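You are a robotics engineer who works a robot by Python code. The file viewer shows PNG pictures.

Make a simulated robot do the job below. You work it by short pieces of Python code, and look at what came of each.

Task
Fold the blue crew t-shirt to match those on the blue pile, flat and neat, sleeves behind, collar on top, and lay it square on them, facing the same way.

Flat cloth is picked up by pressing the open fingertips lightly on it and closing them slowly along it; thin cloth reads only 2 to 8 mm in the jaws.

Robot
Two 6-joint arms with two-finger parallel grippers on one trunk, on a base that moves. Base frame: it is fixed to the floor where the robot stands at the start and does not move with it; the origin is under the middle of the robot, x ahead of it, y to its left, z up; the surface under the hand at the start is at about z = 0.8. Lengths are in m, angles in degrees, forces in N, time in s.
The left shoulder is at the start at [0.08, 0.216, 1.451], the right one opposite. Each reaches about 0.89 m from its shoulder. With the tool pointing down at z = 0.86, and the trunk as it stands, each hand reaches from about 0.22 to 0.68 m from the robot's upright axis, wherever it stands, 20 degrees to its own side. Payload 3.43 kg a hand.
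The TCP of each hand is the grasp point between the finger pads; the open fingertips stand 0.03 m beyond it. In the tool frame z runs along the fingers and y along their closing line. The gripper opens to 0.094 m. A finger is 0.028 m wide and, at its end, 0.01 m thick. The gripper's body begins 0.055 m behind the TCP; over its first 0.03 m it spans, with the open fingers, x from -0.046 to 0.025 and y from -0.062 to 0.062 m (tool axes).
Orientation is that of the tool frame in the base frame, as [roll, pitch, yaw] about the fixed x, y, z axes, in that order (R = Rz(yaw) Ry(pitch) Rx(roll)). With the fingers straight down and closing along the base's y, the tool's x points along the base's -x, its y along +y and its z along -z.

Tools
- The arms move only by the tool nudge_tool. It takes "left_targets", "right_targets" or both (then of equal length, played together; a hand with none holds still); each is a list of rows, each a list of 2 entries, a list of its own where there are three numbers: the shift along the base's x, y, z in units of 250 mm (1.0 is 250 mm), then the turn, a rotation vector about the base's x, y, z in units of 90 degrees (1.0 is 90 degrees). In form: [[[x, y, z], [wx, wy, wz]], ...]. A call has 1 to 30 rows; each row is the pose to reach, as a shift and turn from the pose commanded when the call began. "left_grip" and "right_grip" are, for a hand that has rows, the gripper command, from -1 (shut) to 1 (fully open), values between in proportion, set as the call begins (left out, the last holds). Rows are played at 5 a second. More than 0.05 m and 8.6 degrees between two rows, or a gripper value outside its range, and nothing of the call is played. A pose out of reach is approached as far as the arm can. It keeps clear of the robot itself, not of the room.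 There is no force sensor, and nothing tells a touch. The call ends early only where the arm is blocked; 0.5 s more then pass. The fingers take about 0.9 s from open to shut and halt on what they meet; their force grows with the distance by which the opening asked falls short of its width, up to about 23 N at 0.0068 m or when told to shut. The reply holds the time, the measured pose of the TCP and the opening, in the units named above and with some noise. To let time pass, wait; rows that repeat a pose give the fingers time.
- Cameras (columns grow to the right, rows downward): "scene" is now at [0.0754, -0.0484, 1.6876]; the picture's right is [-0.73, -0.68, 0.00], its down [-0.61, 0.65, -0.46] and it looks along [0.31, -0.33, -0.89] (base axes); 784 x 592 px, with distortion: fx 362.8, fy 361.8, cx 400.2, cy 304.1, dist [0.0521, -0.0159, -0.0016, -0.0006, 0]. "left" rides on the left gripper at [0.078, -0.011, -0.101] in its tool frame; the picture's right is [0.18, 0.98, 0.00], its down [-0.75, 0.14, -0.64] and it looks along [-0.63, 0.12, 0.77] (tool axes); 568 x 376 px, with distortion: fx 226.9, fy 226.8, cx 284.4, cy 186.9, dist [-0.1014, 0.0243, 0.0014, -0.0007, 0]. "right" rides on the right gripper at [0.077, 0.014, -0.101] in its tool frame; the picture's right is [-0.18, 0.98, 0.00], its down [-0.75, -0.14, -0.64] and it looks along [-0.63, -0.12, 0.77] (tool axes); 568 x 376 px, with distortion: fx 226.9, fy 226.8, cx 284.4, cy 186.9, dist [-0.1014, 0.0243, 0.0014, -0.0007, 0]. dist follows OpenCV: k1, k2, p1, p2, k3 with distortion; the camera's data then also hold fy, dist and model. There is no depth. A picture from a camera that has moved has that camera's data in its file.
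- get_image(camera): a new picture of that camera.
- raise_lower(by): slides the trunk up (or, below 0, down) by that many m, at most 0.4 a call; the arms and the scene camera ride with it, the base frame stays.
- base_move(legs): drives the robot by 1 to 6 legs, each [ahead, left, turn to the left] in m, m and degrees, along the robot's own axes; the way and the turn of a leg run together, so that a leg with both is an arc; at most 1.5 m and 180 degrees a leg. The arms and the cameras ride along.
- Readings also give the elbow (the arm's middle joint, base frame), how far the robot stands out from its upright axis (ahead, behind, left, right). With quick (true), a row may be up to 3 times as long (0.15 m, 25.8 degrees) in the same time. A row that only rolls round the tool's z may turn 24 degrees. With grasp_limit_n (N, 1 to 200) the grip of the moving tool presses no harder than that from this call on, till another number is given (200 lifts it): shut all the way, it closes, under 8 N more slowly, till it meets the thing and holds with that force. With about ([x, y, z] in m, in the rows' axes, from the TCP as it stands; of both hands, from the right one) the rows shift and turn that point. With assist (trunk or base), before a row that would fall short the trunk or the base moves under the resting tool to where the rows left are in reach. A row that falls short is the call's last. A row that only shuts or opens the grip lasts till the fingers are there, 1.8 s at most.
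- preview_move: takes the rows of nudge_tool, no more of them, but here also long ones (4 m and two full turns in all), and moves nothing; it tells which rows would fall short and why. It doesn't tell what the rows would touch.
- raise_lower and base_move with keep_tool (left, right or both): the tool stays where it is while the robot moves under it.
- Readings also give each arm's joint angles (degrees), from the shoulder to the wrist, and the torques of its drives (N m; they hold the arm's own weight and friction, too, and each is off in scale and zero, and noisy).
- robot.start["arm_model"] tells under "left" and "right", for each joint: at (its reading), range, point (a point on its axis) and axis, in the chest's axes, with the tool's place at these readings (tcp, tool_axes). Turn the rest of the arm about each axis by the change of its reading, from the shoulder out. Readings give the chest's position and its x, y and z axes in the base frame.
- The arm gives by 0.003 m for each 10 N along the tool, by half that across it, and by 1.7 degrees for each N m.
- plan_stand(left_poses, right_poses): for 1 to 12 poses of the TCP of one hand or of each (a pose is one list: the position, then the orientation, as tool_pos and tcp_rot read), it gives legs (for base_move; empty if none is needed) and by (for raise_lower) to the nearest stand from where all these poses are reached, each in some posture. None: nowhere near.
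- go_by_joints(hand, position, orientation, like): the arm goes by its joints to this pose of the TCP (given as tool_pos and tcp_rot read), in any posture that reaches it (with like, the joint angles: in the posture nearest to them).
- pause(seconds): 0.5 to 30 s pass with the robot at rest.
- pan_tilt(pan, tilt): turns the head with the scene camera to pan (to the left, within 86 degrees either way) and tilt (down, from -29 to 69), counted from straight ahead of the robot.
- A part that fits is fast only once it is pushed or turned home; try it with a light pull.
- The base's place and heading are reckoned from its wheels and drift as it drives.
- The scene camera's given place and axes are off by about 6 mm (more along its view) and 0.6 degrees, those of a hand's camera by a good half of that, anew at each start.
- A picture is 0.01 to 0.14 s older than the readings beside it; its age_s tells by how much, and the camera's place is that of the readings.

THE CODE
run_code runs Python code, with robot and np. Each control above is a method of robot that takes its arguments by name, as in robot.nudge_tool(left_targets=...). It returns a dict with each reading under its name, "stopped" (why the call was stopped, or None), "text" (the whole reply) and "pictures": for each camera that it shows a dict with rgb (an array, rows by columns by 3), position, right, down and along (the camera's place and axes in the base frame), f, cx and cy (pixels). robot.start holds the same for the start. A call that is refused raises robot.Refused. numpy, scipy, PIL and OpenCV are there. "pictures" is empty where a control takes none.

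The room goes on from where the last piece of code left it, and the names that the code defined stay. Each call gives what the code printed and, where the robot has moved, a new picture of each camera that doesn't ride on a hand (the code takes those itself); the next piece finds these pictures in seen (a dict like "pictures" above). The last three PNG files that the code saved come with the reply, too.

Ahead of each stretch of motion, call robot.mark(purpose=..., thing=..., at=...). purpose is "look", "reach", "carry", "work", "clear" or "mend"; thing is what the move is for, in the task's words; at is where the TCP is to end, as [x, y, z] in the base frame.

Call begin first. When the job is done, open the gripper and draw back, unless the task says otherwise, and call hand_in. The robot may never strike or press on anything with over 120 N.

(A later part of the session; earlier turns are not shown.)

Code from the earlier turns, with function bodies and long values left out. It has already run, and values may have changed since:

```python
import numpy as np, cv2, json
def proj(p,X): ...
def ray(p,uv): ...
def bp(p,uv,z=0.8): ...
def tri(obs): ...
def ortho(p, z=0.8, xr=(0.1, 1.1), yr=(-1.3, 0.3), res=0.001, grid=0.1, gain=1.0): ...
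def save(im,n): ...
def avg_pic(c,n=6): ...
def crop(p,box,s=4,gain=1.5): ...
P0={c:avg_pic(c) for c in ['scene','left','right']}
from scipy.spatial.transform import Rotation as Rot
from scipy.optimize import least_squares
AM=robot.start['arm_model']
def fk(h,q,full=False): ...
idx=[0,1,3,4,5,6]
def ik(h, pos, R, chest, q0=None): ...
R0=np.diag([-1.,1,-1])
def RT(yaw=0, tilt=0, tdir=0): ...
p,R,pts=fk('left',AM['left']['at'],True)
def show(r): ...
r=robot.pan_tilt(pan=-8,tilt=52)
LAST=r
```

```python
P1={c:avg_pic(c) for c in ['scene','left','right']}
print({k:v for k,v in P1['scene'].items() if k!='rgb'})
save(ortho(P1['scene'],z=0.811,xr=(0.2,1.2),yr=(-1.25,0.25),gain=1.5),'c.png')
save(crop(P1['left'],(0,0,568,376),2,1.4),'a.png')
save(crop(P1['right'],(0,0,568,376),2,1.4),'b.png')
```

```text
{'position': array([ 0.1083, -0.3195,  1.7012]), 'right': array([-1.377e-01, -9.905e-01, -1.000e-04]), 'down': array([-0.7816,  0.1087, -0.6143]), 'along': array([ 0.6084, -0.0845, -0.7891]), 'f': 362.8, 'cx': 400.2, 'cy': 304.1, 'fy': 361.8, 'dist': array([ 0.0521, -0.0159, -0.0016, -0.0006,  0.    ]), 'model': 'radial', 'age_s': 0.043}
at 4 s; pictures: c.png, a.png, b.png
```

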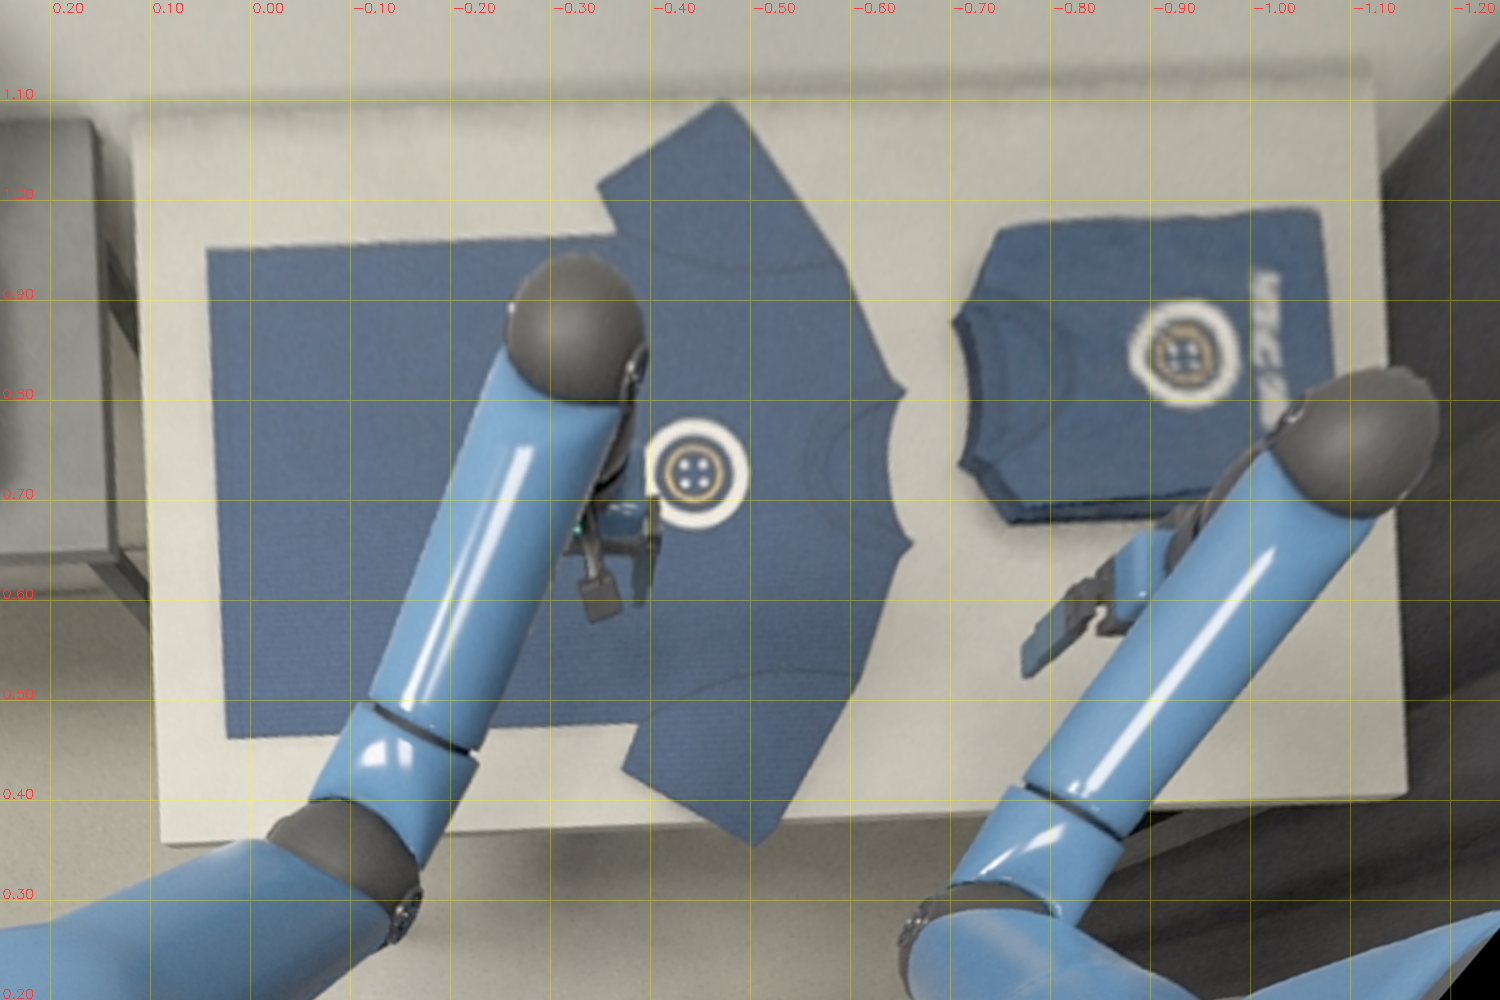

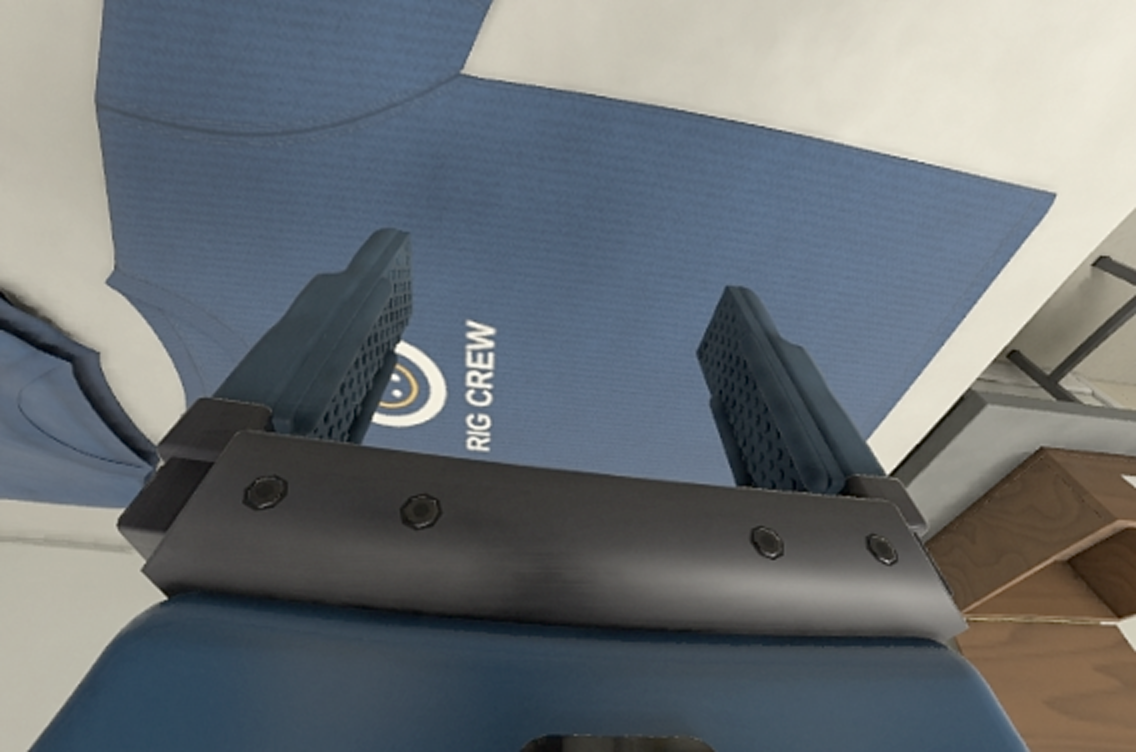

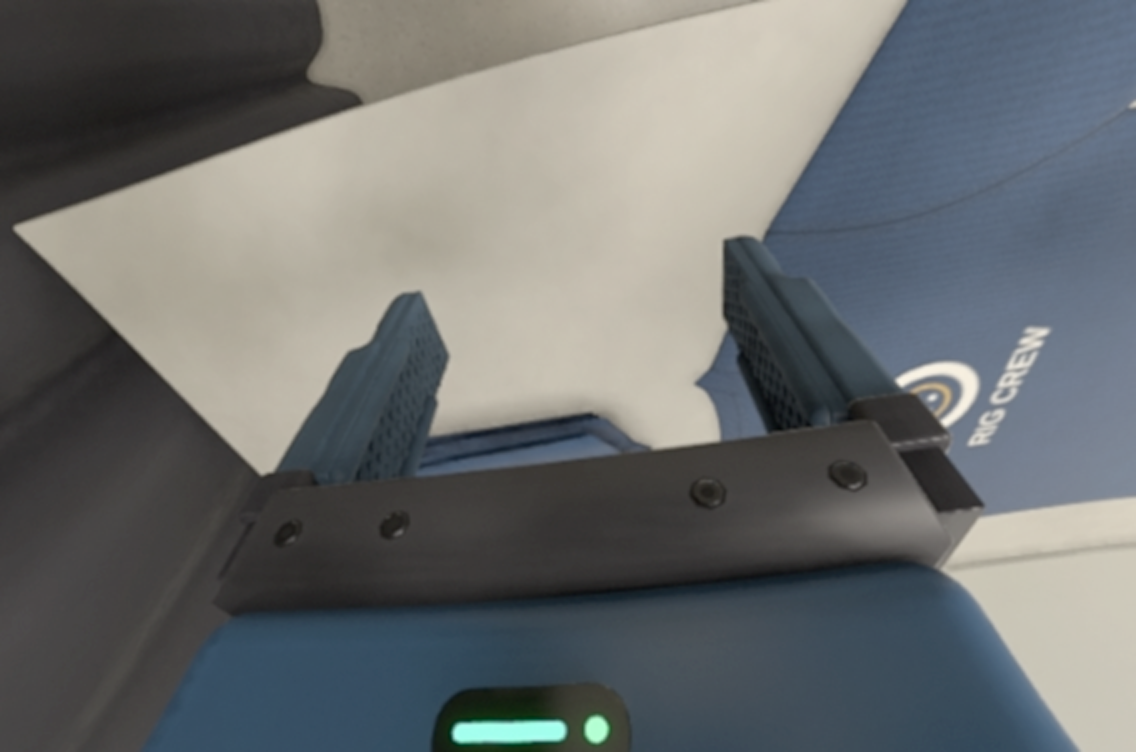

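```python
def patch(p,c,z,half=0.03,res=0.0005):
    n=int(round(2*half/res))+1
    xs=c[0]+half-res*np.arange(n); ys=c[1]+half-res*np.arange(n)
    Y,X=np.meshgrid(ys,xs)
    uv=proj(p,np.stack([X,Y,np.full_like(X,z)],-1)).astype(np.float32)
    ok=(uv[...,0]>1)&(uv[...,0]<p['rgb'].shape[1]-2)&(uv[...,1]>1)&(uv[...,1]<p['rgb'].shape[0]-2)
    return cv2.remap(p['rgb'],uv[...,0],uv[...,1],cv2.INTER_CUBIC),ok.mean()
F0=dict(hemN=(0.462,0.023),hemF=(0.951,0.044),apN=(0.477,-0.389),apF=(0.966,-0.366),slN=(0.431,-0.371),slF=(1.014,-0.345),colN=(0.657,-0.663),colF=(0.808,-0.656),logo=(0.726,-0.444),tNL=(0.357,0.09),tNR=(0.406,-1.157))
views=[('scene',P0['scene']),('scene',P1['scene']),('left',P0['left']),('left',P1['left']),('right',P0['right']),('right',P1['right'])]
rows=[]
for c,p in views:
    rows.append(np.hstack([np.pad(patch(p,F0[f],0.811,0.035)[0],((1,1),(1,1),(0,0))) for f in F0]))
save(np.clip(255*(np.vstack(rows)/255.)**0.7,0,255).astype(np.uint8),'a.png')
```

```text
at 4 s; pictures: a.png
```

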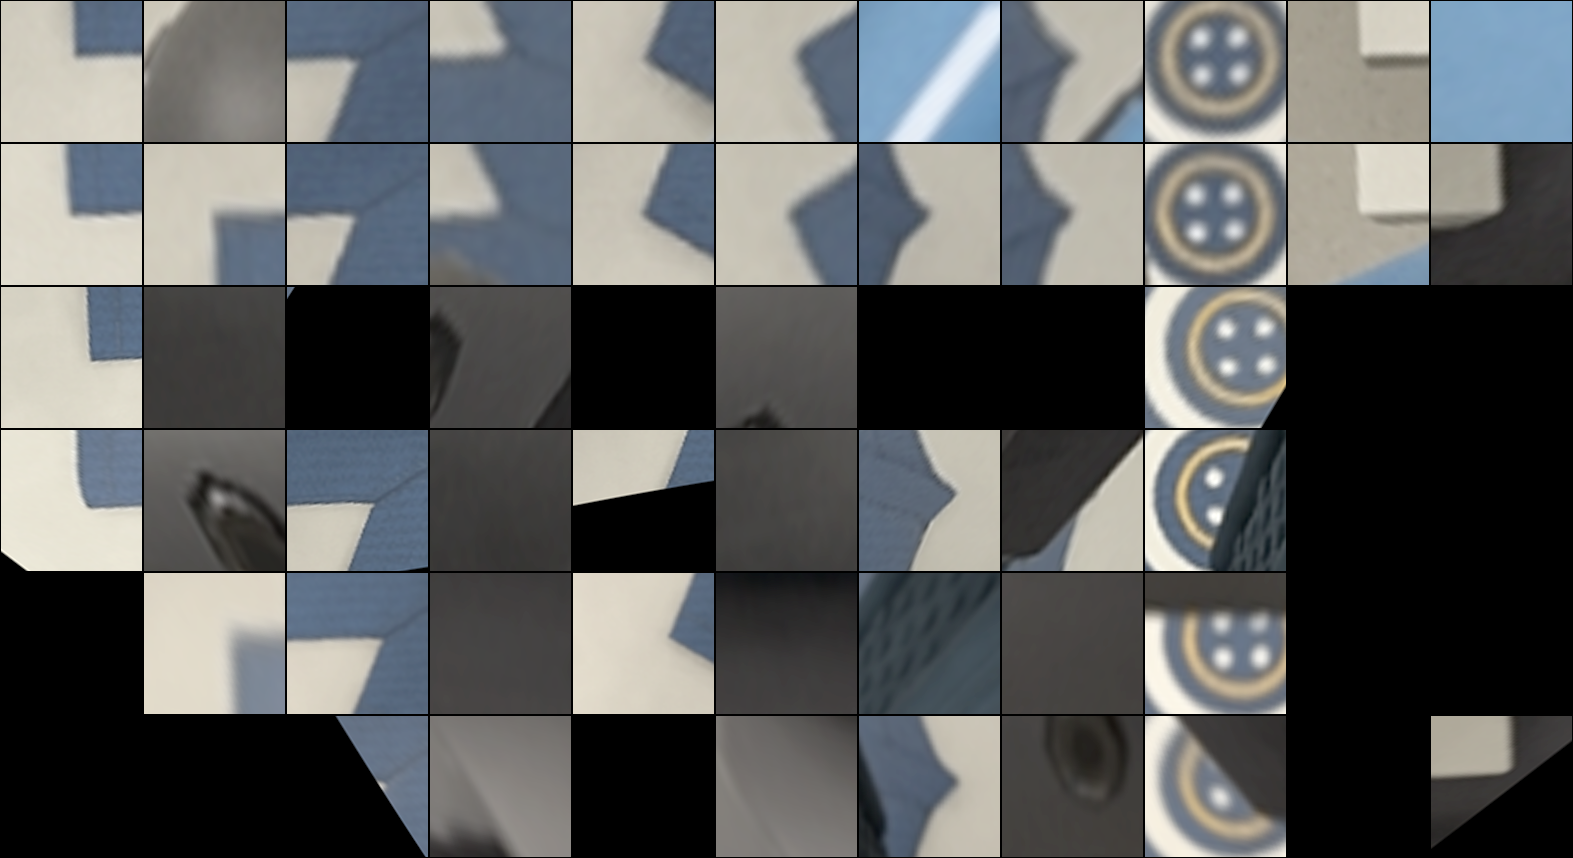

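```python
names=list(F0)
picks={0:dict(hemN=(76,56),apN=(358,59),apF=(505,55),slN=(645,59),slF=(797,57),colF=(1078,59),logo=(1219,56),tNL=(1362,56)),
1:dict(hemN=(71,215),hemF=(215,213),apN=(357,216),apF=(502,215),slN=(642,215),slF=(789,214),colN=(931,214),colF=(1074,213),logo=(1215,213),tNL=(1360,214),tNR=(1504,209)),
2:dict(hemN=(91,360),logo=(1246,348)),3:dict(hemN=(87,507),apN=(375,504),colN=(956,494),logo=(1234,496)),
4:dict(hemF=(231,631),apN=(385,638),slN=(669,637),logo=(1241,640)),5:dict(colN=(959,782),logo=(1239,780),tNR=(1512,772))}
OBS=[]
stand=[0,1,0,1,0,1]
for vi,d in picks.items():
    for f,(u,v) in d.items():
        j=names.index(f); X=[F0[f][0]-(v-(71+143*vi))*0.0005,F0[f][1]-(u-(71+143*j))*0.0005,0.811]
        OBS.append((views[vi][0],views[vi][1],stand[vi],f,proj(views[vi][1],X)))
def adj(p,o,b=None):
    R=np.array([p['right'],p['down'],p['along']]).T
    U,_,Vt=np.linalg.svd(R); R=U@Vt
    pos=p['position']+R@o[:3]; R=R@Rot.from_rotvec(o[3:]).as_matrix()
    if b is not None:
        Rb=Rot.from_euler('z',b[2]).as_matrix(); c=np.array([0.5,-0.4,0]); pos=Rb@(pos-c)+c+[b[0],b[1],0]; R=Rb@R
    q=dict(p); q.update(position=pos,right=R[:,0],down=R[:,1],along=R[:,2]); return q
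cams=['scene','left','right']
def BA(OBS,F0,ref):
    names=sorted({o[3] for o in OBS}); sts=sorted({o[2] for o in OBS}-{ref})
    def unpack(x):
        off={c:x[6*i:6*i+6] for i,c in enumerate(cams)}; z=x[18]
        b={s:x[19+3*i:22+3*i] for i,s in enumerate(sts)}; b[ref]=None
        k=19+3*len(sts); Fx={f:x[k+2*i:k+2*i+2] for i,f in enumerate(names)}
        return off,z,b,Fx
    def res(x):
        off,z,b,Fx=unpack(x); r=[]
        for c,p,s,f,uv in OBS:
            r+=list((proj(adj(p,off[c],b[s]),[*Fx[f],z-(0.002 if f[0]=='t' else 0)])-uv)/0.6)
        for c in cams:
            k=1 if c=='scene' else 0.55
            r+=list(off[c][:3]/(k*np.array([0.004,0.004,0.006])))+list(off[c][3:]/(k*np.radians(0.45)))
        for s in sts: r+=list(b[s]/[0.004,0.004,0.005])
        return np.array(r)
    x0=np.r_[np.zeros(18),0.811,np.zeros(3*len(sts)),np.concatenate([F0[f] for f in names])]
    s=least_squares(res,x0,x_scale=0.001); C=np.linalg.inv(s.jac.T@s.jac)
    print('rms',np.sqrt(np.mean(s.fun[:2*len(OBS)]**2))*0.6,'z',s.x[18],'+-',np.sqrt(C[18,18]))
    return unpack(s.x)
OFF,ZT,BB,FX=BA(OBS,F0,1)
for c in cams: print(c,(OFF[c][:3]*1000).round(1),np.degrees(OFF[c][3:]).round(2))
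print(BB); print({f:v.round(4).tolist() for f,v in FX.items()})
def cal(c,p): return adj(p,OFF[c])
S0=adj(P0['scene'],OFF['scene'],BB[0]); S1=cal('scene',P1['scene'])
save(crop(P1['scene'],(470,220,630,340),8),'a.png')
save(np.vstack([ortho(S,z=0.845,xr=(0.6,1.05),yr=(-1.15,-0.6),res=0.0006,grid=0.05,gain=1.6) for S in (S0,S1)]),'b.png')
```

```text
rms 0.20093774128829764 z 0.8092842778512357 +- 0.002775139827287815
scene [6.2 0.  0.6] [ 0.2   0.15 -0.04]
left [-2.2  1.2  5. ] [-0.05  0.01  0.22]
right [ 3.4  1.  -2.1] [ 0.08 -0.36 -0.07]
{0: array([-0.00059724,  0.00210211,  0.00072111]), 1: None}
{'apF': [0.972, -0.3763], 'apN': [0.4794, -0.3985], 'colF': [0.8133, -0.6682], 'colN': [0.662, -0.6756], 'hemF': [0.9563, 0.0365], 'hemN': [0.4643, 0.0142], 'logo': [0.7306, -0.4543], 'slF': [1.0196, -0.3571], 'slN': [0.4335, -0.3797], 'tNL': [0.3606, 0.0817], 'tNR': [0.4119, -1.1729]}
at 4 s; pictures: a.png, b.png
```

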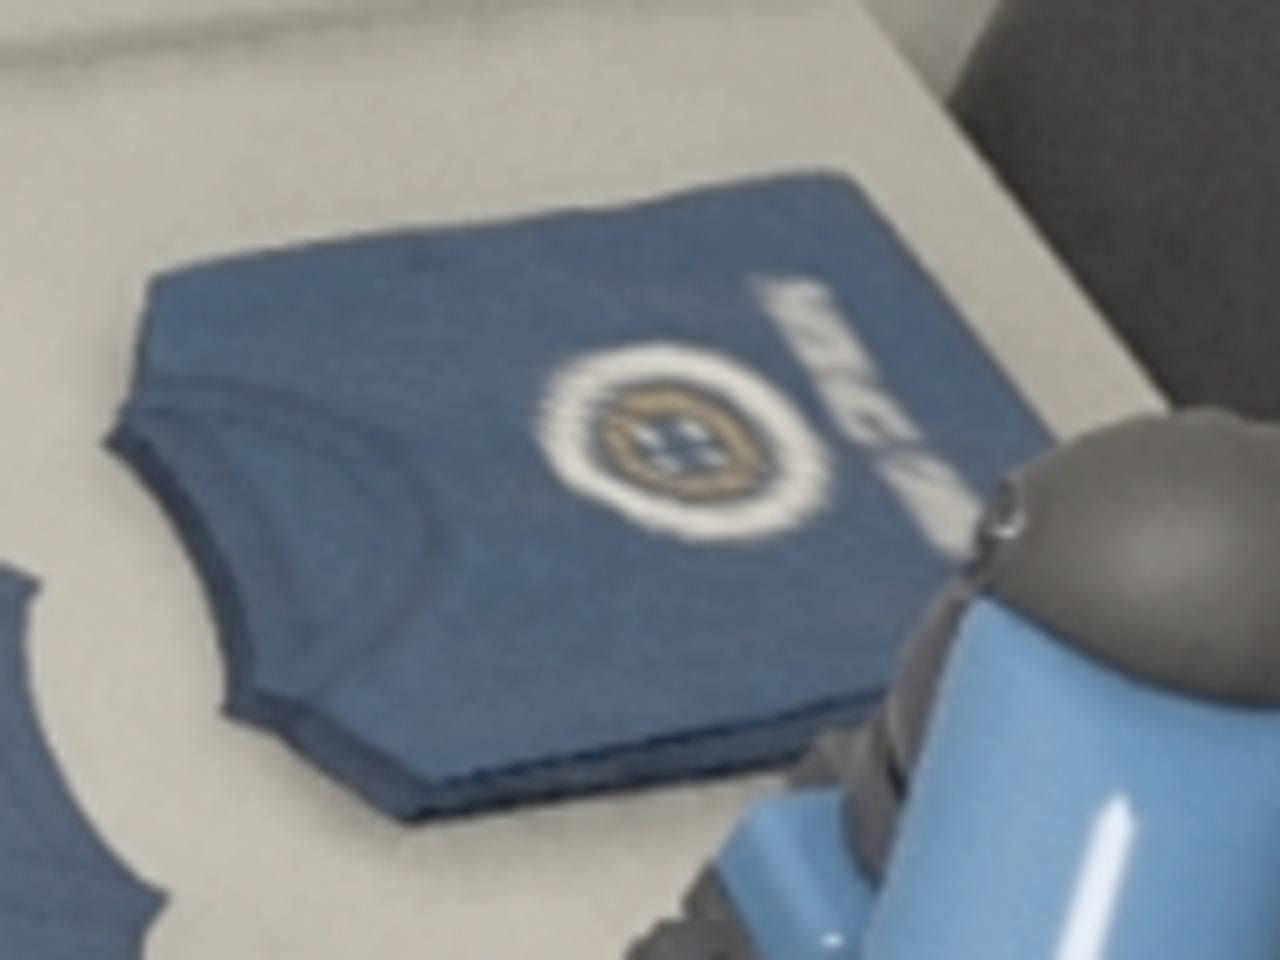

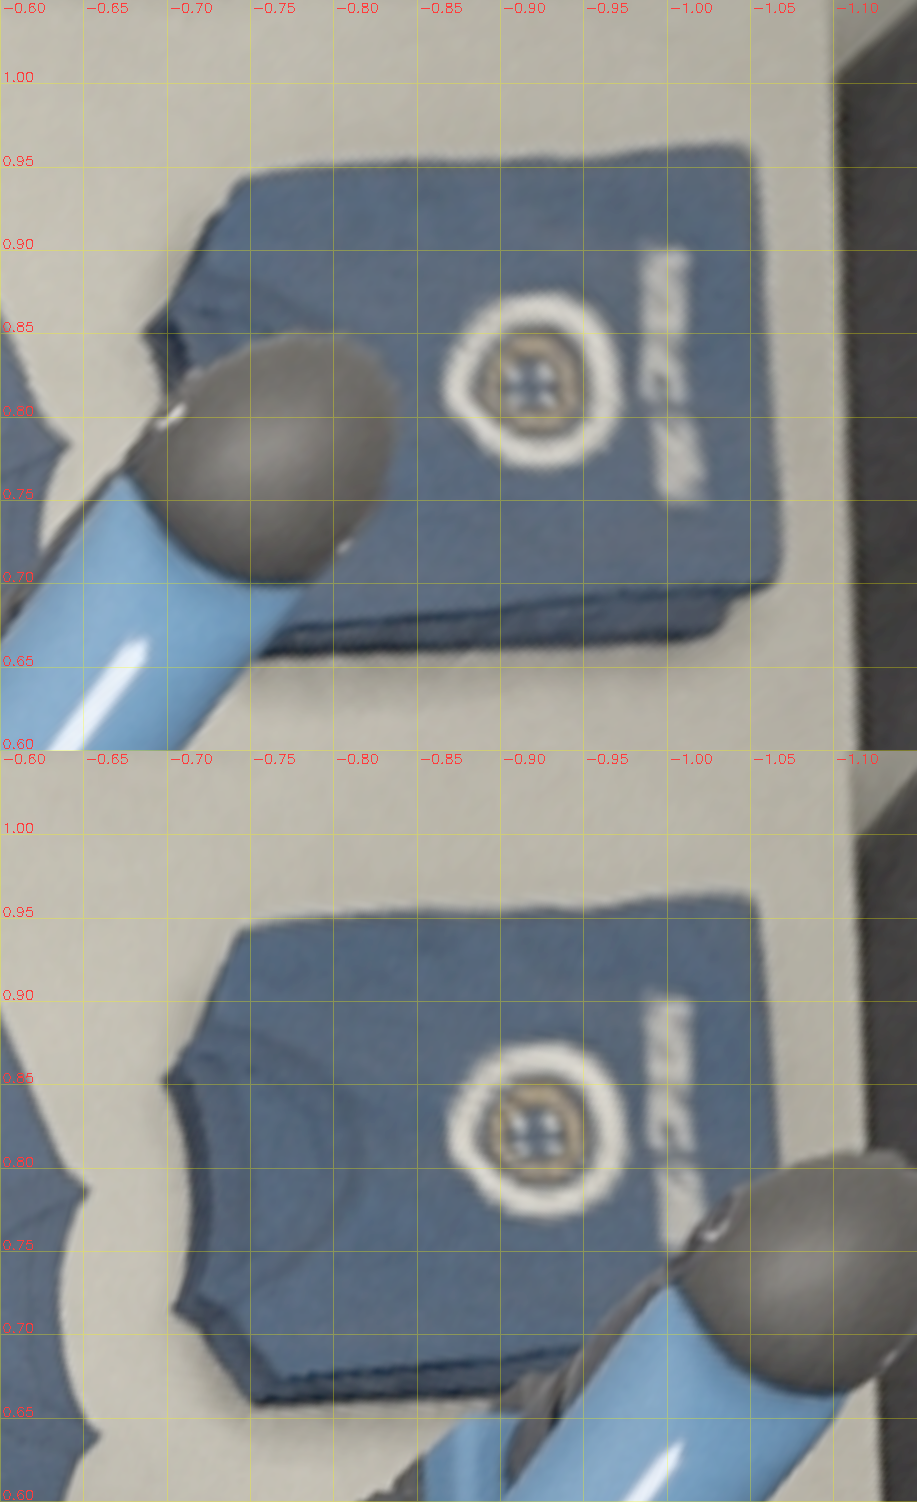

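```python
ZT=0.8093
H0=(np.array(FX['hemN'])+FX['hemF'])/2; C0=(np.array(FX['colN'])+FX['colF'])/2
A=(C0-H0)/np.linalg.norm(C0-H0); E=np.array([-A[1],A[0]]); ANG=np.degrees(np.arctan2(E[1],E[0]))
print(H0,A,E,ANG,np.linalg.norm(C0-H0))
def W(e,s,h): return np.r_[H0+e*E+s*A,ZT+h]
def tip2tcp(tip,R): return np.array(tip)-0.03*R[:,2],R
YAW={'left':-90+ANG,'right':90+ANG}; SG={'left':0.02,'right':0.622}
keys=[(0.14,0,0),(0.15,0.1,15),(0.19,0.25,40),(0.25,0.42,60),(0.29,0.54,65),(0.2,0.46,62),(0.05,0.30,52),(-0.1,0.15,45),(-0.2,0.05,42),(-0.26,0.012,40)]
for ch in [(0.19,-0.305,1.28,0),(0.19,-0.305,1.32,0)]:
  for h in('left','right'):
    q=None; print(ch,h)
    for e,hh,t in keys:
        p,R=tip2tcp(W(e,SG[h],hh),RT(YAW[h],t,ANG)); q,err=ik(h,p,R,ch,q)
        el=fk(h,q,True)[2][3]+ch[:3]
        print('  ',p.round(3),t,round(err,1),q[idx].round(),el.round(2))
```

```text
[0.71027177 0.02539288] [ 0.03917644 -0.99923231] [0.99923231 0.03917644] 2.2452190131558414 0.6978317132385848
(0.19, -0.305, 1.28, 0) left
   [0.851 0.011 0.839] 0 0.0 [ 10.  42.  56.  -0. -98. -98.] [ 0.54 -0.04  1.04]
   [0.853 0.011 0.938] 15 0.0 [  10.   37.   83.    2. -105.  -97.] [ 0.51 -0.04  1.01]
   [0.882 0.012 1.082] 40 0.0 [  11.   39.  101.    6. -100.  -96.] [ 0.52 -0.04  1.02]
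   [0.935 0.014 1.244] 60 0.0 [ 11.  52.  98.   8. -91. -94.] [ 0.57 -0.03  1.09]
   [0.974 0.016 1.362] 65 0.0 [ 11.  69.  85.   8. -88. -94.] [ 0.61 -0.02  1.18]
   [0.884 0.012 1.283] 62 0.0 [  12.   53.  109.    9. -100.  -93.] [ 0.57 -0.02  1.09]
   [0.737 0.006 1.128] 52 0.0 [  16.   24.  137.   12. -110.  -95.] [ 0.45 -0.04  0.96]
   [0.59  0.001 0.981] 45 17.9 [  27.  -12.  147.   19.  -94. -107.] [ 0.23 -0.11  0.92]
   [ 0.491 -0.003  0.882] 42 0.0 [  44.  -39.  146.   27.  -75. -131.] [ 0.13 -0.23  0.97]
   [ 0.432 -0.006  0.844] 40 0.0 [  69.  -46.  143.   37.  -80. -158.] [ 0.18 -0.31  1.  ]
(0.19, -0.305, 1.28, 0) right
   [ 0.875 -0.591  0.839] 0 0.0 [  7.  47.  47.   0. -94. -99.] [ 0.56 -0.55  1.06]
   [ 0.877 -0.591  0.938] 15 0.0 [   7.   40.   78.    3. -102.  -99.] [ 0.53 -0.55  1.02]
   [ 0.905 -0.589  1.082] 40 0.0 [  8.  41.  96.   7. -98. -97.] [ 0.53 -0.56  1.03]
   [ 0.958 -0.587  1.244] 60 0.0 [  8.  54.  93.   9. -88. -96.] [ 0.58 -0.57  1.1 ]
   [ 0.997 -0.586  1.362] 65 0.0 [  8.  70.  79.   9. -85. -95.] [ 0.62 -0.57  1.19]
   [ 0.908 -0.589  1.283] 62 0.0 [  9.  54. 105.  10. -97. -94.] [ 0.58 -0.57  1.1 ]
   [ 0.761 -0.595  1.128] 52 0.0 [  14.   26.  133.   13. -108.  -96.] [ 0.46 -0.57  0.97]
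   [ 0.614 -0.601  0.981] 45 1.1 [  23.  -10.  147.   18.  -95. -107.] [ 0.25 -0.51  0.92]
   [ 0.515 -0.605  0.882] 42 0.0 [  40.  -34.  144.   27.  -78. -130.] [ 0.14 -0.41  0.96]
   [ 0.456 -0.607  0.844] 40 0.0 [  59.  -42.  141.   35.  -80. -152.] [ 0.16 -0.34  0.98]
(0.19, -0.305, 1.32, 0) left
   [0.851 0.011 0.839] 0 0.0 [ 10.  42.  48.  -0. -91. -98.] [ 0.54 -0.04  1.08]
   [0.853 0.011 0.938] 15 0.0 [ 10.  34.  80.   2. -99. -98.] [ 0.5  -0.05  1.04]
   [0.882 0.012 1.082] 40 0.0 [ 11.  35. 100.   6. -95. -97.] [ 0.5  -0.04  1.04]
   [0.935 0.014 1.244] 60 0.0 [ 11.  47.  99.   8. -87. -95.] [ 0.56 -0.03  1.1 ]
   [0.974 0.016 1.362] 65 0.0 [ 11.  63.  88.   8. -86. -94.] [ 0.6  -0.03  1.19]
   [0.884 0.012 1.283] 62 0.0 [ 12.  47. 111.   9. -96. -94.] [ 0.55 -0.03  1.1 ]
   [0.737 0.006 1.128] 52 0.0 [  16.   18.  136.   11. -102.  -96.] [ 0.41 -0.05  0.99]
   [0.59  0.001 0.981] 45 0.0 [  26.  -19.  146.   16.  -84. -109.] [ 0.2  -0.12  0.97]
   [ 0.491 -0.003  0.882] 42 0.0 [  44.  -40.  139.   28.  -68. -135.] [ 0.12 -0.23  1.02]
   [ 0.432 -0.006  0.844] 40 0.0 [  69.  -46.  135.   38.  -75. -162.] [ 0.19 -0.31  1.04]
(0.19, -0.305, 1.32, 0) right
   [ 0.875 -0.591  0.839] 0 0.0 [  7.  48.  37.   0. -85. -99.] [ 0.56 -0.55  1.11]
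   [ 0.877 -0.591  0.938] 15 0.0 [  7.  37.  74.   3. -97. -99.] [ 0.52 -0.55  1.05]
   [ 0.905 -0.589  1.082] 40 0.0 [  8.  37.  95.   7. -93. -98.] [ 0.52 -0.56  1.05]
   [ 0.958 -0.587  1.244] 60 0.0 [  8.  49.  94.   9. -84. -96.] [ 0.57 -0.56  1.11]
   [ 0.997 -0.586  1.362] 65 0.0 [  8.  65.  82.   9. -83. -95.] [ 0.61 -0.57  1.2 ]
   [ 0.908 -0.589  1.283] 62 0.0 [  9.  48. 106.  10. -93. -95.] [ 0.56 -0.57  1.11]
   [ 0.761 -0.595  1.128] 52 0.0 [  14.   20.  132.   13. -101.  -98.] [ 0.42 -0.56  0.99]
   [ 0.614 -0.601  0.981] 45 0.0 [  23.  -15.  143.   18.  -86. -110.] [ 0.22 -0.5   0.96]
   [ 0.515 -0.605  0.882] 42 0.0 [  40.  -35.  137.   28.  -71. -134.] [ 0.13 -0.41  1.  ]
   [ 0.456 -0.607  0.844] 40 0.0 [  59.  -42.  134.   36.  -74. -156.] [ 0.16 -0.34  1.02]
at 4 s; pictures: none, as the robot has not moved
```

```python
from scipy.spatial.transform import Slerp
from scipy.interpolate import PchipInterpolator
HS=('left','right')
def meas(r,h): return np.array(r[h+'_tool_pos']),Rot.from_euler('xyz',r[h+'_tcp_rot'],degrees=True).as_matrix()
CMD={}
def sync(r,hs=HS):
    for h in hs: CMD[h]=meas(r,h)
def chest(r):
    ax=np.array(r['chest axes']); return (*r['chest position'],np.degrees(np.arctan2(ax[0][1],ax[0][0])))
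def spline(keys,step=0.035,astep=6.5,ease=True,n=None):
    """keys: {hand:[(pos,R),...]} without the start; returns {hand:[(pos,R)...]}"""
    K={h:[CMD[h]]+list(v) for h,v in keys.items()}; m=len(next(iter(K.values())))
    d=[max(max(np.linalg.norm(v[i+1][0]-v[i][0])/step,np.degrees(Rot.from_matrix(v[i+1][1]@v[i][1].T).magnitude())/astep,1e-3) for v in K.values()) for i in range(m-1)]
    T=np.r_[0,np.cumsum(d)]
    if n is None: n=int(np.ceil(T[-1]))+(2 if ease else 0)
    w=np.ones(n)
    if ease and n>=4: w[[0,-1]]=0.35; w[[1,-2]]=0.75
    t=np.minimum(np.cumsum(w)/w.sum()*T[-1],T[-1])
    out={}
    for h,v in K.items():
        ps=PchipInterpolator(T,np.array([k[0] for k in v]))(t)
        Rs=Slerp(T,Rot.from_matrix(np.array([k[1] for k in v])))(t).as_matrix()
        out[h]=list(zip(ps,Rs))
    return out
def torows(path,base=None):
    base=base or CMD
    return {h+'_targets':[[((p-base[h][0])/0.25).tolist(),(Rot.from_matrix(R@base[h][1].T).as_rotvec()/(np.pi/2)).tolist()] for p,R in v] for h,v in path.items()}
def brief(r):
    print('t',r['clock'],'stopped',r['stopped'])
    for h in HS: print(' ',h,r[h+'_tool_pos'],r[h+'_tcp_rot'],'gap',r[h+'_finger_gap'],'q',r[h+'_joint angles'],'tau',r[h+'_joint torques'])
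def gv(w): return float(np.clip(2*w/0.094-1,-1,1))
def play(path,grip=None,quiet=False,**kw):
    global LAST
    n=len(next(iter(path.values())))
    for i in range(0,n,30):
        sub={h:v[i:i+30] for h,v in path.items()}
        a=torows(sub)
        if grip is not None and i==0:
            for h in sub:
                g=grip.get(h) if isinstance(grip,dict) else grip
                if g is not None: a[h+'_grip']=gv(g)
        r=robot.nudge_tool(**a,**kw); LAST=r
        for h in sub: CMD[h]=sub[h][-1]
        if r['stopped']:
            print(r['text']); sync(r,list(sub)); raise RuntimeError('stopped')
    if not quiet: brief(r)
    return r
def prev(path):
    n=len(next(iter(path.values()))); k=np.unique(np.linspace(0,n-1,min(n,30)).round().astype(int))
    r=robot.preview_move(**torows({h:[v[i] for i in k] for h,v in path.items()})); print(r['text'])
sync(LAST)
OFFS=np.array([-0.19,0,0.17+0.075])
G={h:tip2tcp(W(0.14,SG[h],0),RT(YAW[h])) for h in HS}
path=spline({h:[(G[h][0]+OFFS,G[h][1])] for h in HS},step=0.04)
print(len(path['left'])); prev(path)
```

```text
17
every row is in reach
at 4 s; pictures: scene
```

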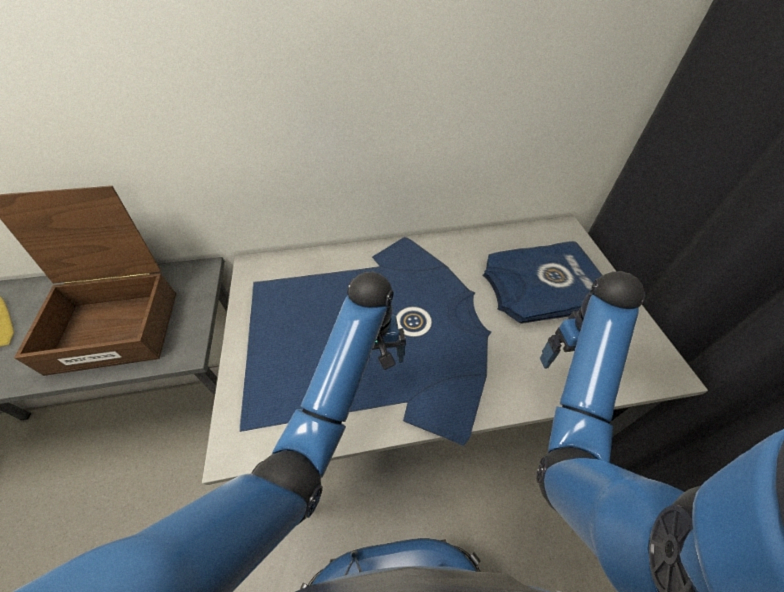

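```python
robot.mark(purpose="reach",thing="blue crew t-shirt",at=G['right'][0].round(3).tolist())
r=play(path,grip=0.06)
P2={c:avg_pic(c,4) for c in cams}
r=robot.raise_lower(by=-0.17); show(r); LAST=r; sync(r)
P3={c:avg_pic(c,4) for c in cams}
save(np.vstack([crop(P2['left'],(0,0,568,376),2,1.4),crop(P2['right'],(0,0,568,376),2,1.4)]),'a.png')
save(np.vstack([crop(P3['left'],(0,0,568,376),2,1.4),crop(P3['right'],(0,0,568,376),2,1.4)]),'b.png')
```

```text
t 8.3 stopped None
  left [0.6604, 0.0113, 1.0849] [-179.9, 0.0, 92.2] gap 0.0601 q [10.1, 44.2, 0.0, 65.8, 0.0, -110.0, -98.0] tau [-0.86, 24.35, 1.52, 4.17, 0.0, 0.07, 0.2]
  right [0.6844, -0.5909, 1.0843] [-179.9, -0.2, -87.6] gap 0.0601 q [6.3, 47.6, 0.0, 59.2, -0.2, -106.6, -98.7] tau [0.54, 24.55, -1.33, 7.91, -0.06, 0.37, -0.04]
{'stopped': None, 'clock': 11.0, 'left_tool_pos': [0.6607, 0.0113, 0.9153], 'left_tcp_rot': [180.0, -0.1, 92.3], 'left_finger_gap': 0.0601, 'left_joint angles': [10.0, 44.2, 0.0, 65.7, -0.1, -110.0, -97.9], 'left_joint torques': [-0.55, 24.39, 1.45, 3.8, 0.13, 0.11, 0.19], 'left_elbow': [0.355, -0.044, 1.047], 'right_tool_pos': [0.6836, -0.5902, 0.9152], 'right_tcp_rot': [-179.9, -0.2, -87.7], 'right_finger_gap': 0.0601, 'right_joint angles': [6.3, 47.4, 0.0, 59.6, -0.2, -106.8, -98.6], 'right_joint torques': [0.44, 24.46, -1.41, 7.31, -0.11, 0.41, -0.07], 'right_elbow': [0.37, -0.555, 1.063], 'trunk travel left (down, up)': [-0.612, 0.228], 'robot x, y, heading': [-0.0036, -0.3072, -0.1], 'stands out': [0.73, 0.33, 0.42, 0.39], 'chest position': [-0.0002, -0.3085, 1.2807], 'head pan, tilt': [-8.0, 52.1]}
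at 11 s; pictures: scene, a.png, b.png
```

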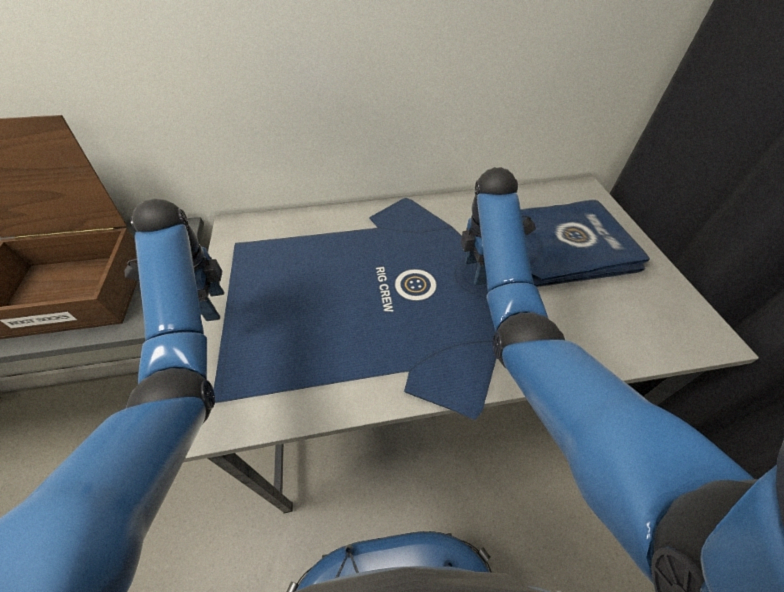

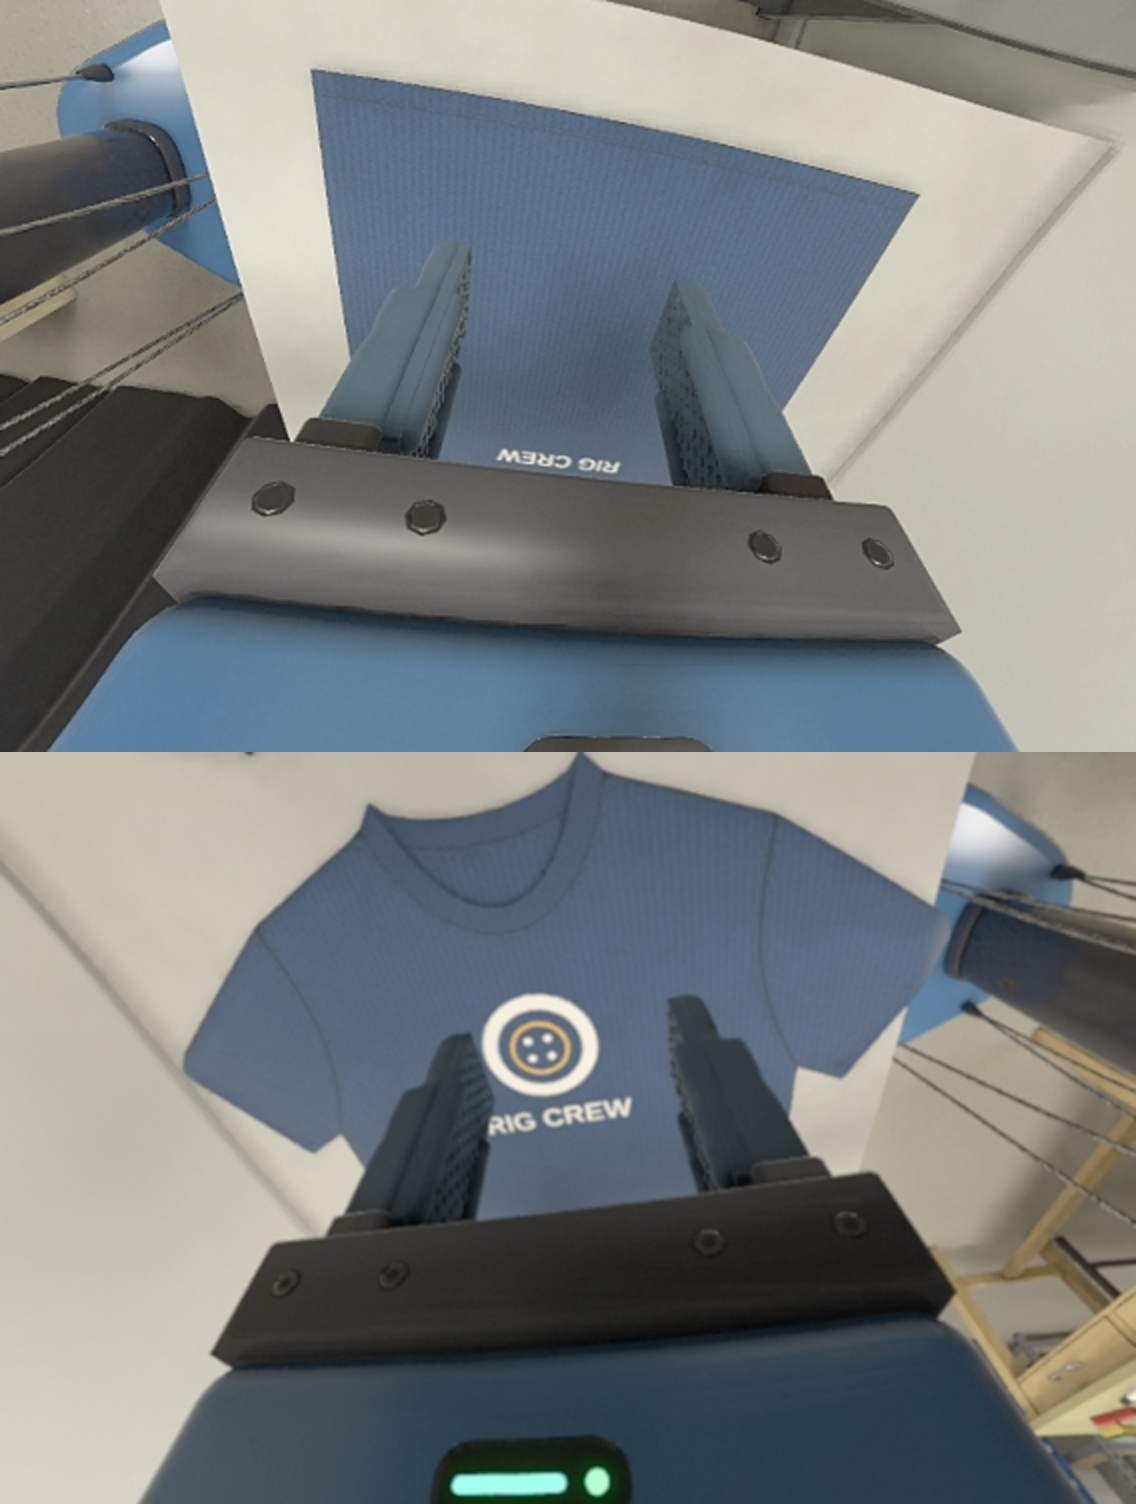

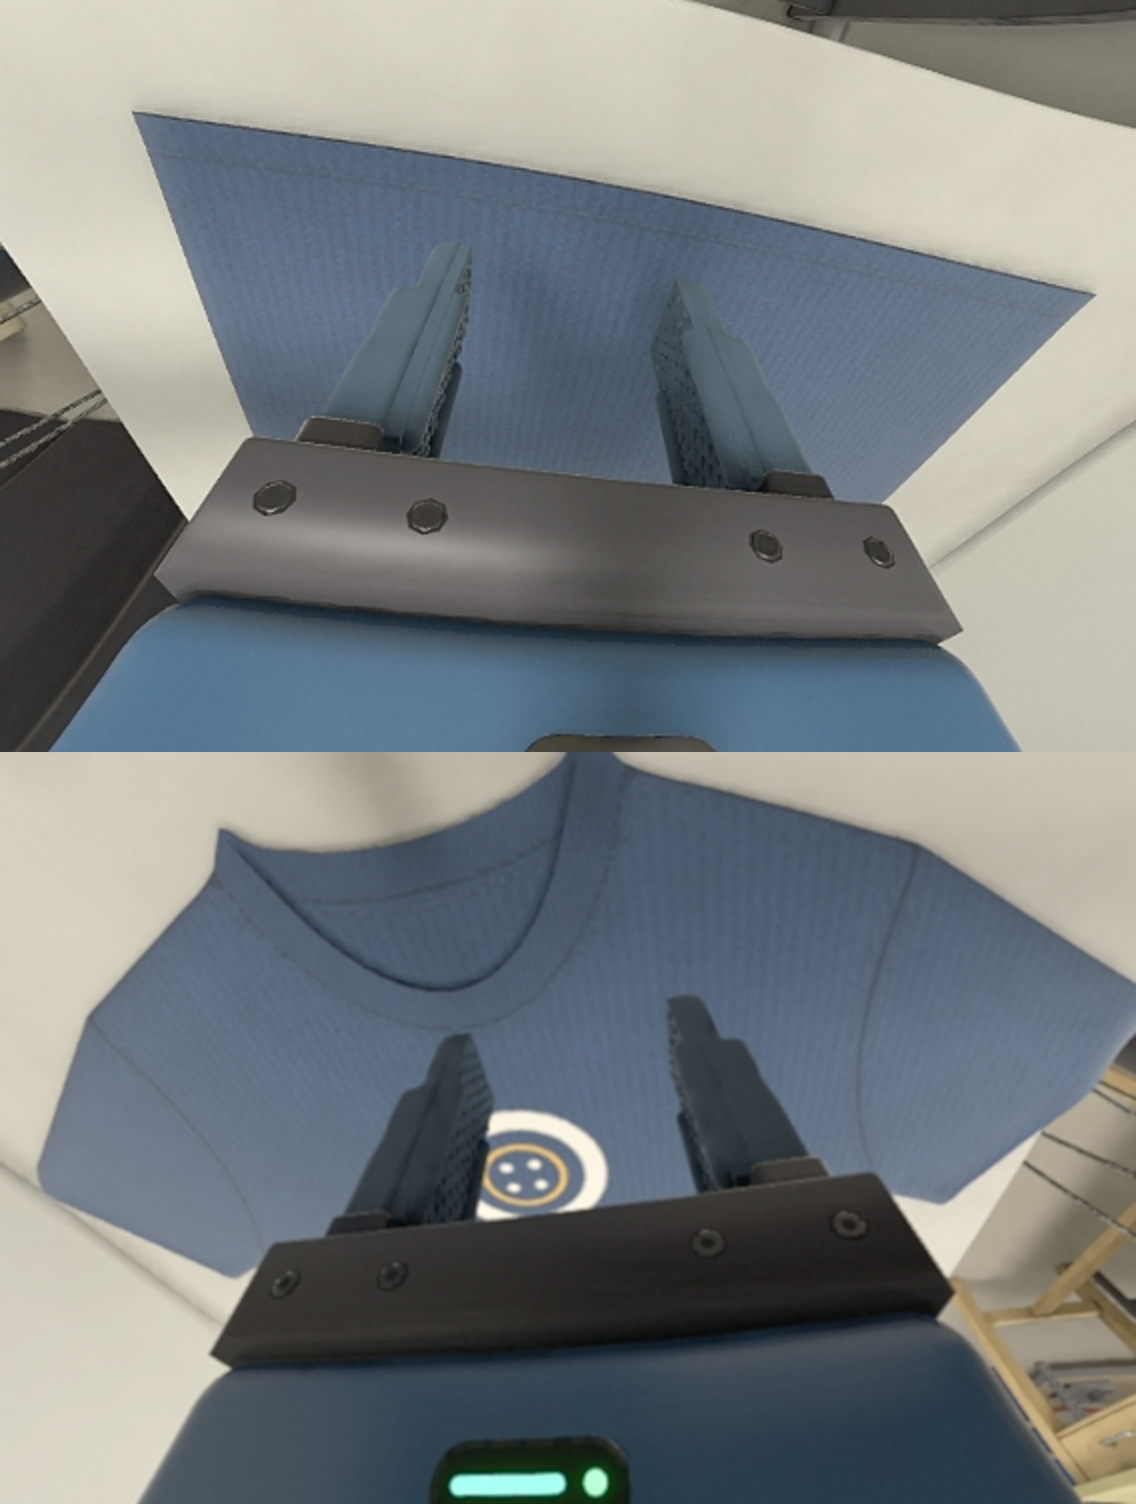

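```python
def plane(p,a,b):
    d=ray(p,[a,b]); n=np.cross(d[0],d[1]); return n/np.linalg.norm(n),p['position']
L2=cal('left',P2['left']); R2=cal('right',P2['right'])
for nm,p,a,b in [('LA',L2,(0,235),(205,175)),('LB',L2,(0,322),(215,200)),('LC',L2,(0,430),(240,297)),('LD',L2,(0,455),(243,295)),('Lcol',L2,(0,290),(170,215)),
                 ('R1',R2,(895,293),(1136,468)),('R2',R2,(895,290),(1136,402)),('R3',R2,(945,130),(1136,197)),('Rcol',R2,(955,228),(1136,315))]:
    n,o=plane(p,np.array(a)/2,np.array(b)/2)
    print(nm,[round(o[0]-(n[1]*(y-0.308-o[1])+n[2]*(0.79-o[2]))/n[0],3) for y in(-0.15,-0.075,0,0.075,0.15)])
print(bp(cal('scene',P3['scene']),[(420,531),(350,549)],0.25),bp(S1,[(415,539),(356,549)],0.25))
v2=[('left',P2['left']),('left',P3['left']),('right',P2['right']),('right',P3['right']),('scene',P3['scene'])]
rows=[]
for c,p in v2:
    rows.append(np.hstack([np.pad(patch(cal(c,p),FX[f],ZT,0.0175,0.00025)[0],((1,1),(1,1),(0,0))) for f in names]))
save(np.clip(255*(np.vstack(rows)/255.)**0.7,0,255).astype(np.uint8),'a.png')
```

```text
LA [np.float64(-0.483), np.float64(-0.315), np.float64(-0.148), np.float64(0.02), np.float64(0.188)]
LB [np.float64(-0.168), np.float64(-0.056), np.float64(0.056), np.float64(0.168), np.float64(0.28)]
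LC [np.float64(0.022), np.float64(0.124), np.float64(0.225), np.float64(0.327), np.float64(0.428)]
LD [np.float64(0.057), np.float64(0.148), np.float64(0.239), np.float64(0.33), np.float64(0.421)]
Lcol [np.float64(-0.263), np.float64(-0.132), np.float64(-0.002), np.float64(0.128), np.float64(0.259)]
R1 [np.float64(0.445), np.float64(0.345), np.float64(0.244), np.float64(0.144), np.float64(0.044)]
R2 [np.float64(0.465), np.float64(0.329), np.float64(0.193), np.float64(0.058), np.float64(-0.078)]
R3 [np.float64(0.112), np.float64(-0.08), np.float64(-0.271), np.float64(-0.462), np.float64(-0.654)]
Rcol [np.float64(0.309), np.float64(0.162), np.float64(0.016), np.float64(-0.131), np.float64(-0.277)]
[[ 0.24100117 -0.40713196  0.25      ]
 [ 0.22651059 -0.19893493  0.25      ]] [[ 0.2389684  -0.39759247  0.25      ]
 [ 0.23943534 -0.20163634  0.25      ]]
at 11 s; pictures: a.png
```

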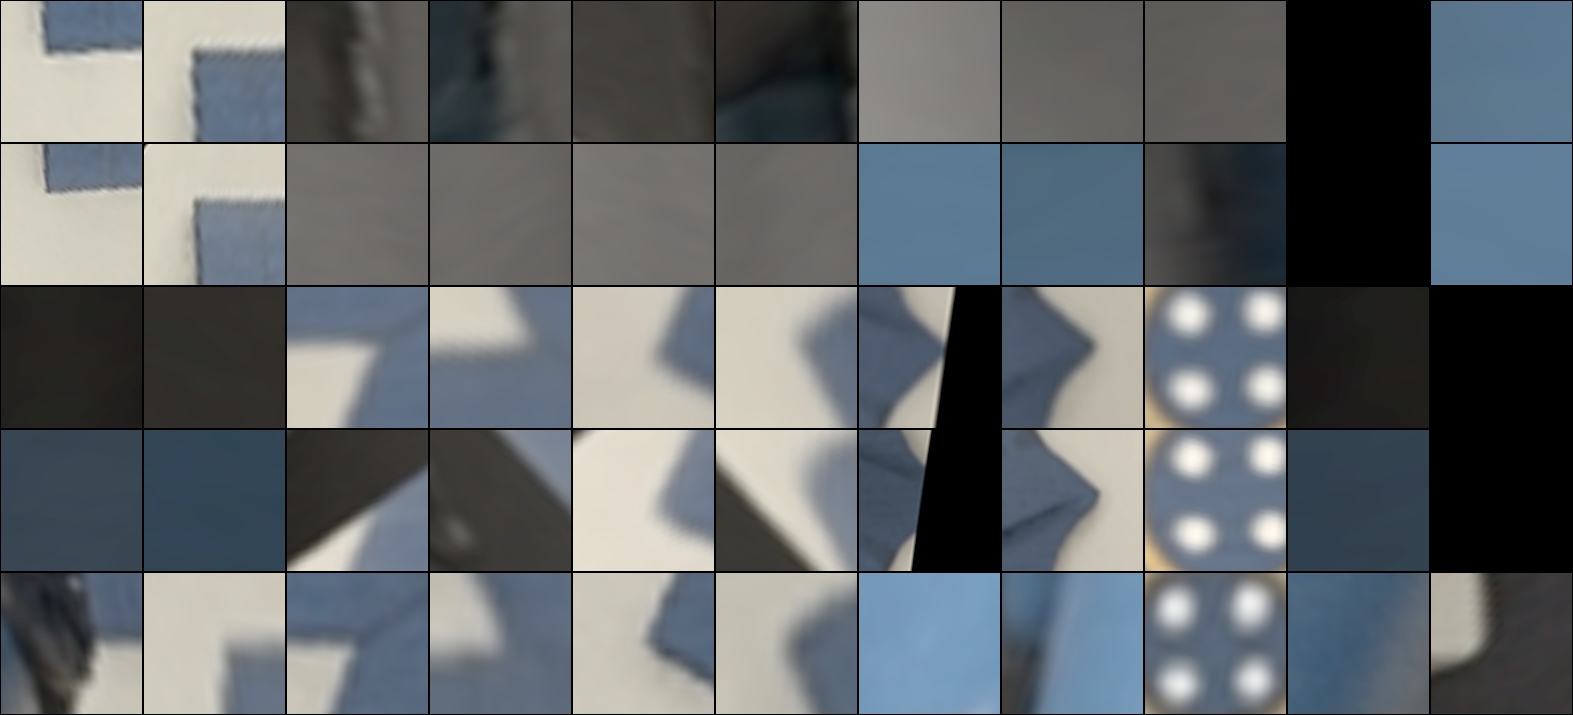

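```python
pk={0:dict(hemN=(45,54),hemF=(194,51)),1:dict(hemN=(45,192),hemF=(196,200)),
2:dict(apN=(381,345),apF=(531,350),slN=(654,360),slF=(796,342),colN=(947,350),colF=(1097,345),logo=(1228,351)),
3:dict(slN=(655,510),colF=(1102,494),logo=(1231,495)),4:dict(hemF=(224,649),apN=(355,645),apF=(505,652),slN=(646,644),slF=(783,644),logo=(1214,646))}
for vi,d in pk.items():
    c,p=v2[vi]
    for f,(u,v) in d.items():
        j=names.index(f); X=[FX[f][0]-(v-(71+143*vi))*0.00025,FX[f][1]-(u-(71+143*j))*0.00025,ZT]
        OBS.append((c,p,1,f,proj(cal(c,p),X)))
OFF,ZT,BB,FX=BA(OBS,F0,1)
for c in cams: print(c,(OFF[c][:3]*1000).round(1),np.degrees(OFF[c][3:]).round(2))
print(BB); print({f:v.round(4).tolist() for f,v in FX.items()})
r=robot.base_move(legs=[[0.185,0,0]]); show(r); LAST=r; sync(r)
P4={c:avg_pic(c,4) for c in cams}
save(np.vstack([crop(P4['left'],(0,0,568,376),2,1.4),crop(P4['right'],(0,0,568,376),2,1.4)]),'b.png')
v2=[('left',P4['left']),('right',P4['right']),('scene',P4['scene'])]
rows=[]
for c,p in v2:
    rows.append(np.hstack([np.pad(patch(cal(c,p),FX[f],ZT,0.0175,0.00025)[0],((1,1),(1,1),(0,0))) for f in names]))
save(np.clip(255*(np.vstack(rows)/255.)**0.7,0,255).astype(np.uint8),'a.png')
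```

```text
rms 0.32808820827954926 z 0.8055797560309708 +- 0.0018366807416094668
scene [ 5.3  0.6 -1.7] [0.33 0.22 0.02]
left [-2.9  2.1  7.7] [-0.13  0.01  0.24]
right [1.  2.1 1.2] [ 0.16 -0.43 -0.  ]
{0: array([-7.71423918e-04,  4.62661813e-03,  6.53887792e-05]), 1: None}
{'apF': [0.9791, -0.3792], 'apN': [0.4825, -0.3991], 'colF': [0.8191, -0.6734], 'colN': [0.6662, -0.6782], 'hemF': [0.9633, 0.0377], 'hemN': [0.4676, 0.0171], 'logo': [0.7353, -0.4554], 'slF': [1.0275, -0.3578], 'slN': [0.4352, -0.3799], 'tNL': [0.3632, 0.0846], 'tNR': [0.4133, -1.1785]}
{'stopped': None, 'clock': 13.8, 'left_tool_pos': [0.8437, 0.013, 0.915], 'left_tcp_rot': [-180.0, -0.1, 92.4], 'left_finger_gap': 0.0601, 'left_joint angles': [10.0, 44.2, 0.0, 65.6, -0.1, -109.9, -97.9], 'left_joint torques': [-0.52, 24.27, 1.3, 4.17, 0.12, 0.04, 0.18], 'left_elbow': [0.538, -0.043, 1.047], 'right_tool_pos': [0.868, -0.5884, 0.9148], 'right_tcp_rot': [-179.9, -0.2, -87.5], 'right_finger_gap': 0.0601, 'right_joint angles': [6.3, 47.4, 0.0, 59.5, -0.2, -106.8, -98.6], 'right_joint torques': [0.34, 24.49, -1.3, 7.82, -0.09, 0.34, -0.07], 'right_elbow': [0.555, -0.554, 1.063], 'trunk travel left (down, up)': [-0.612, 0.228], 'robot x, y, heading': [0.1842, -0.308, 0.1], 'stands out': [0.73, 0.37, 0.42, 0.39], 'chest position': [0.1835, -0.3084, 1.2807], 'head pan, tilt': [-8.0, 52.1]}
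at 14 s; pictures: scene, b.png, a.png
```

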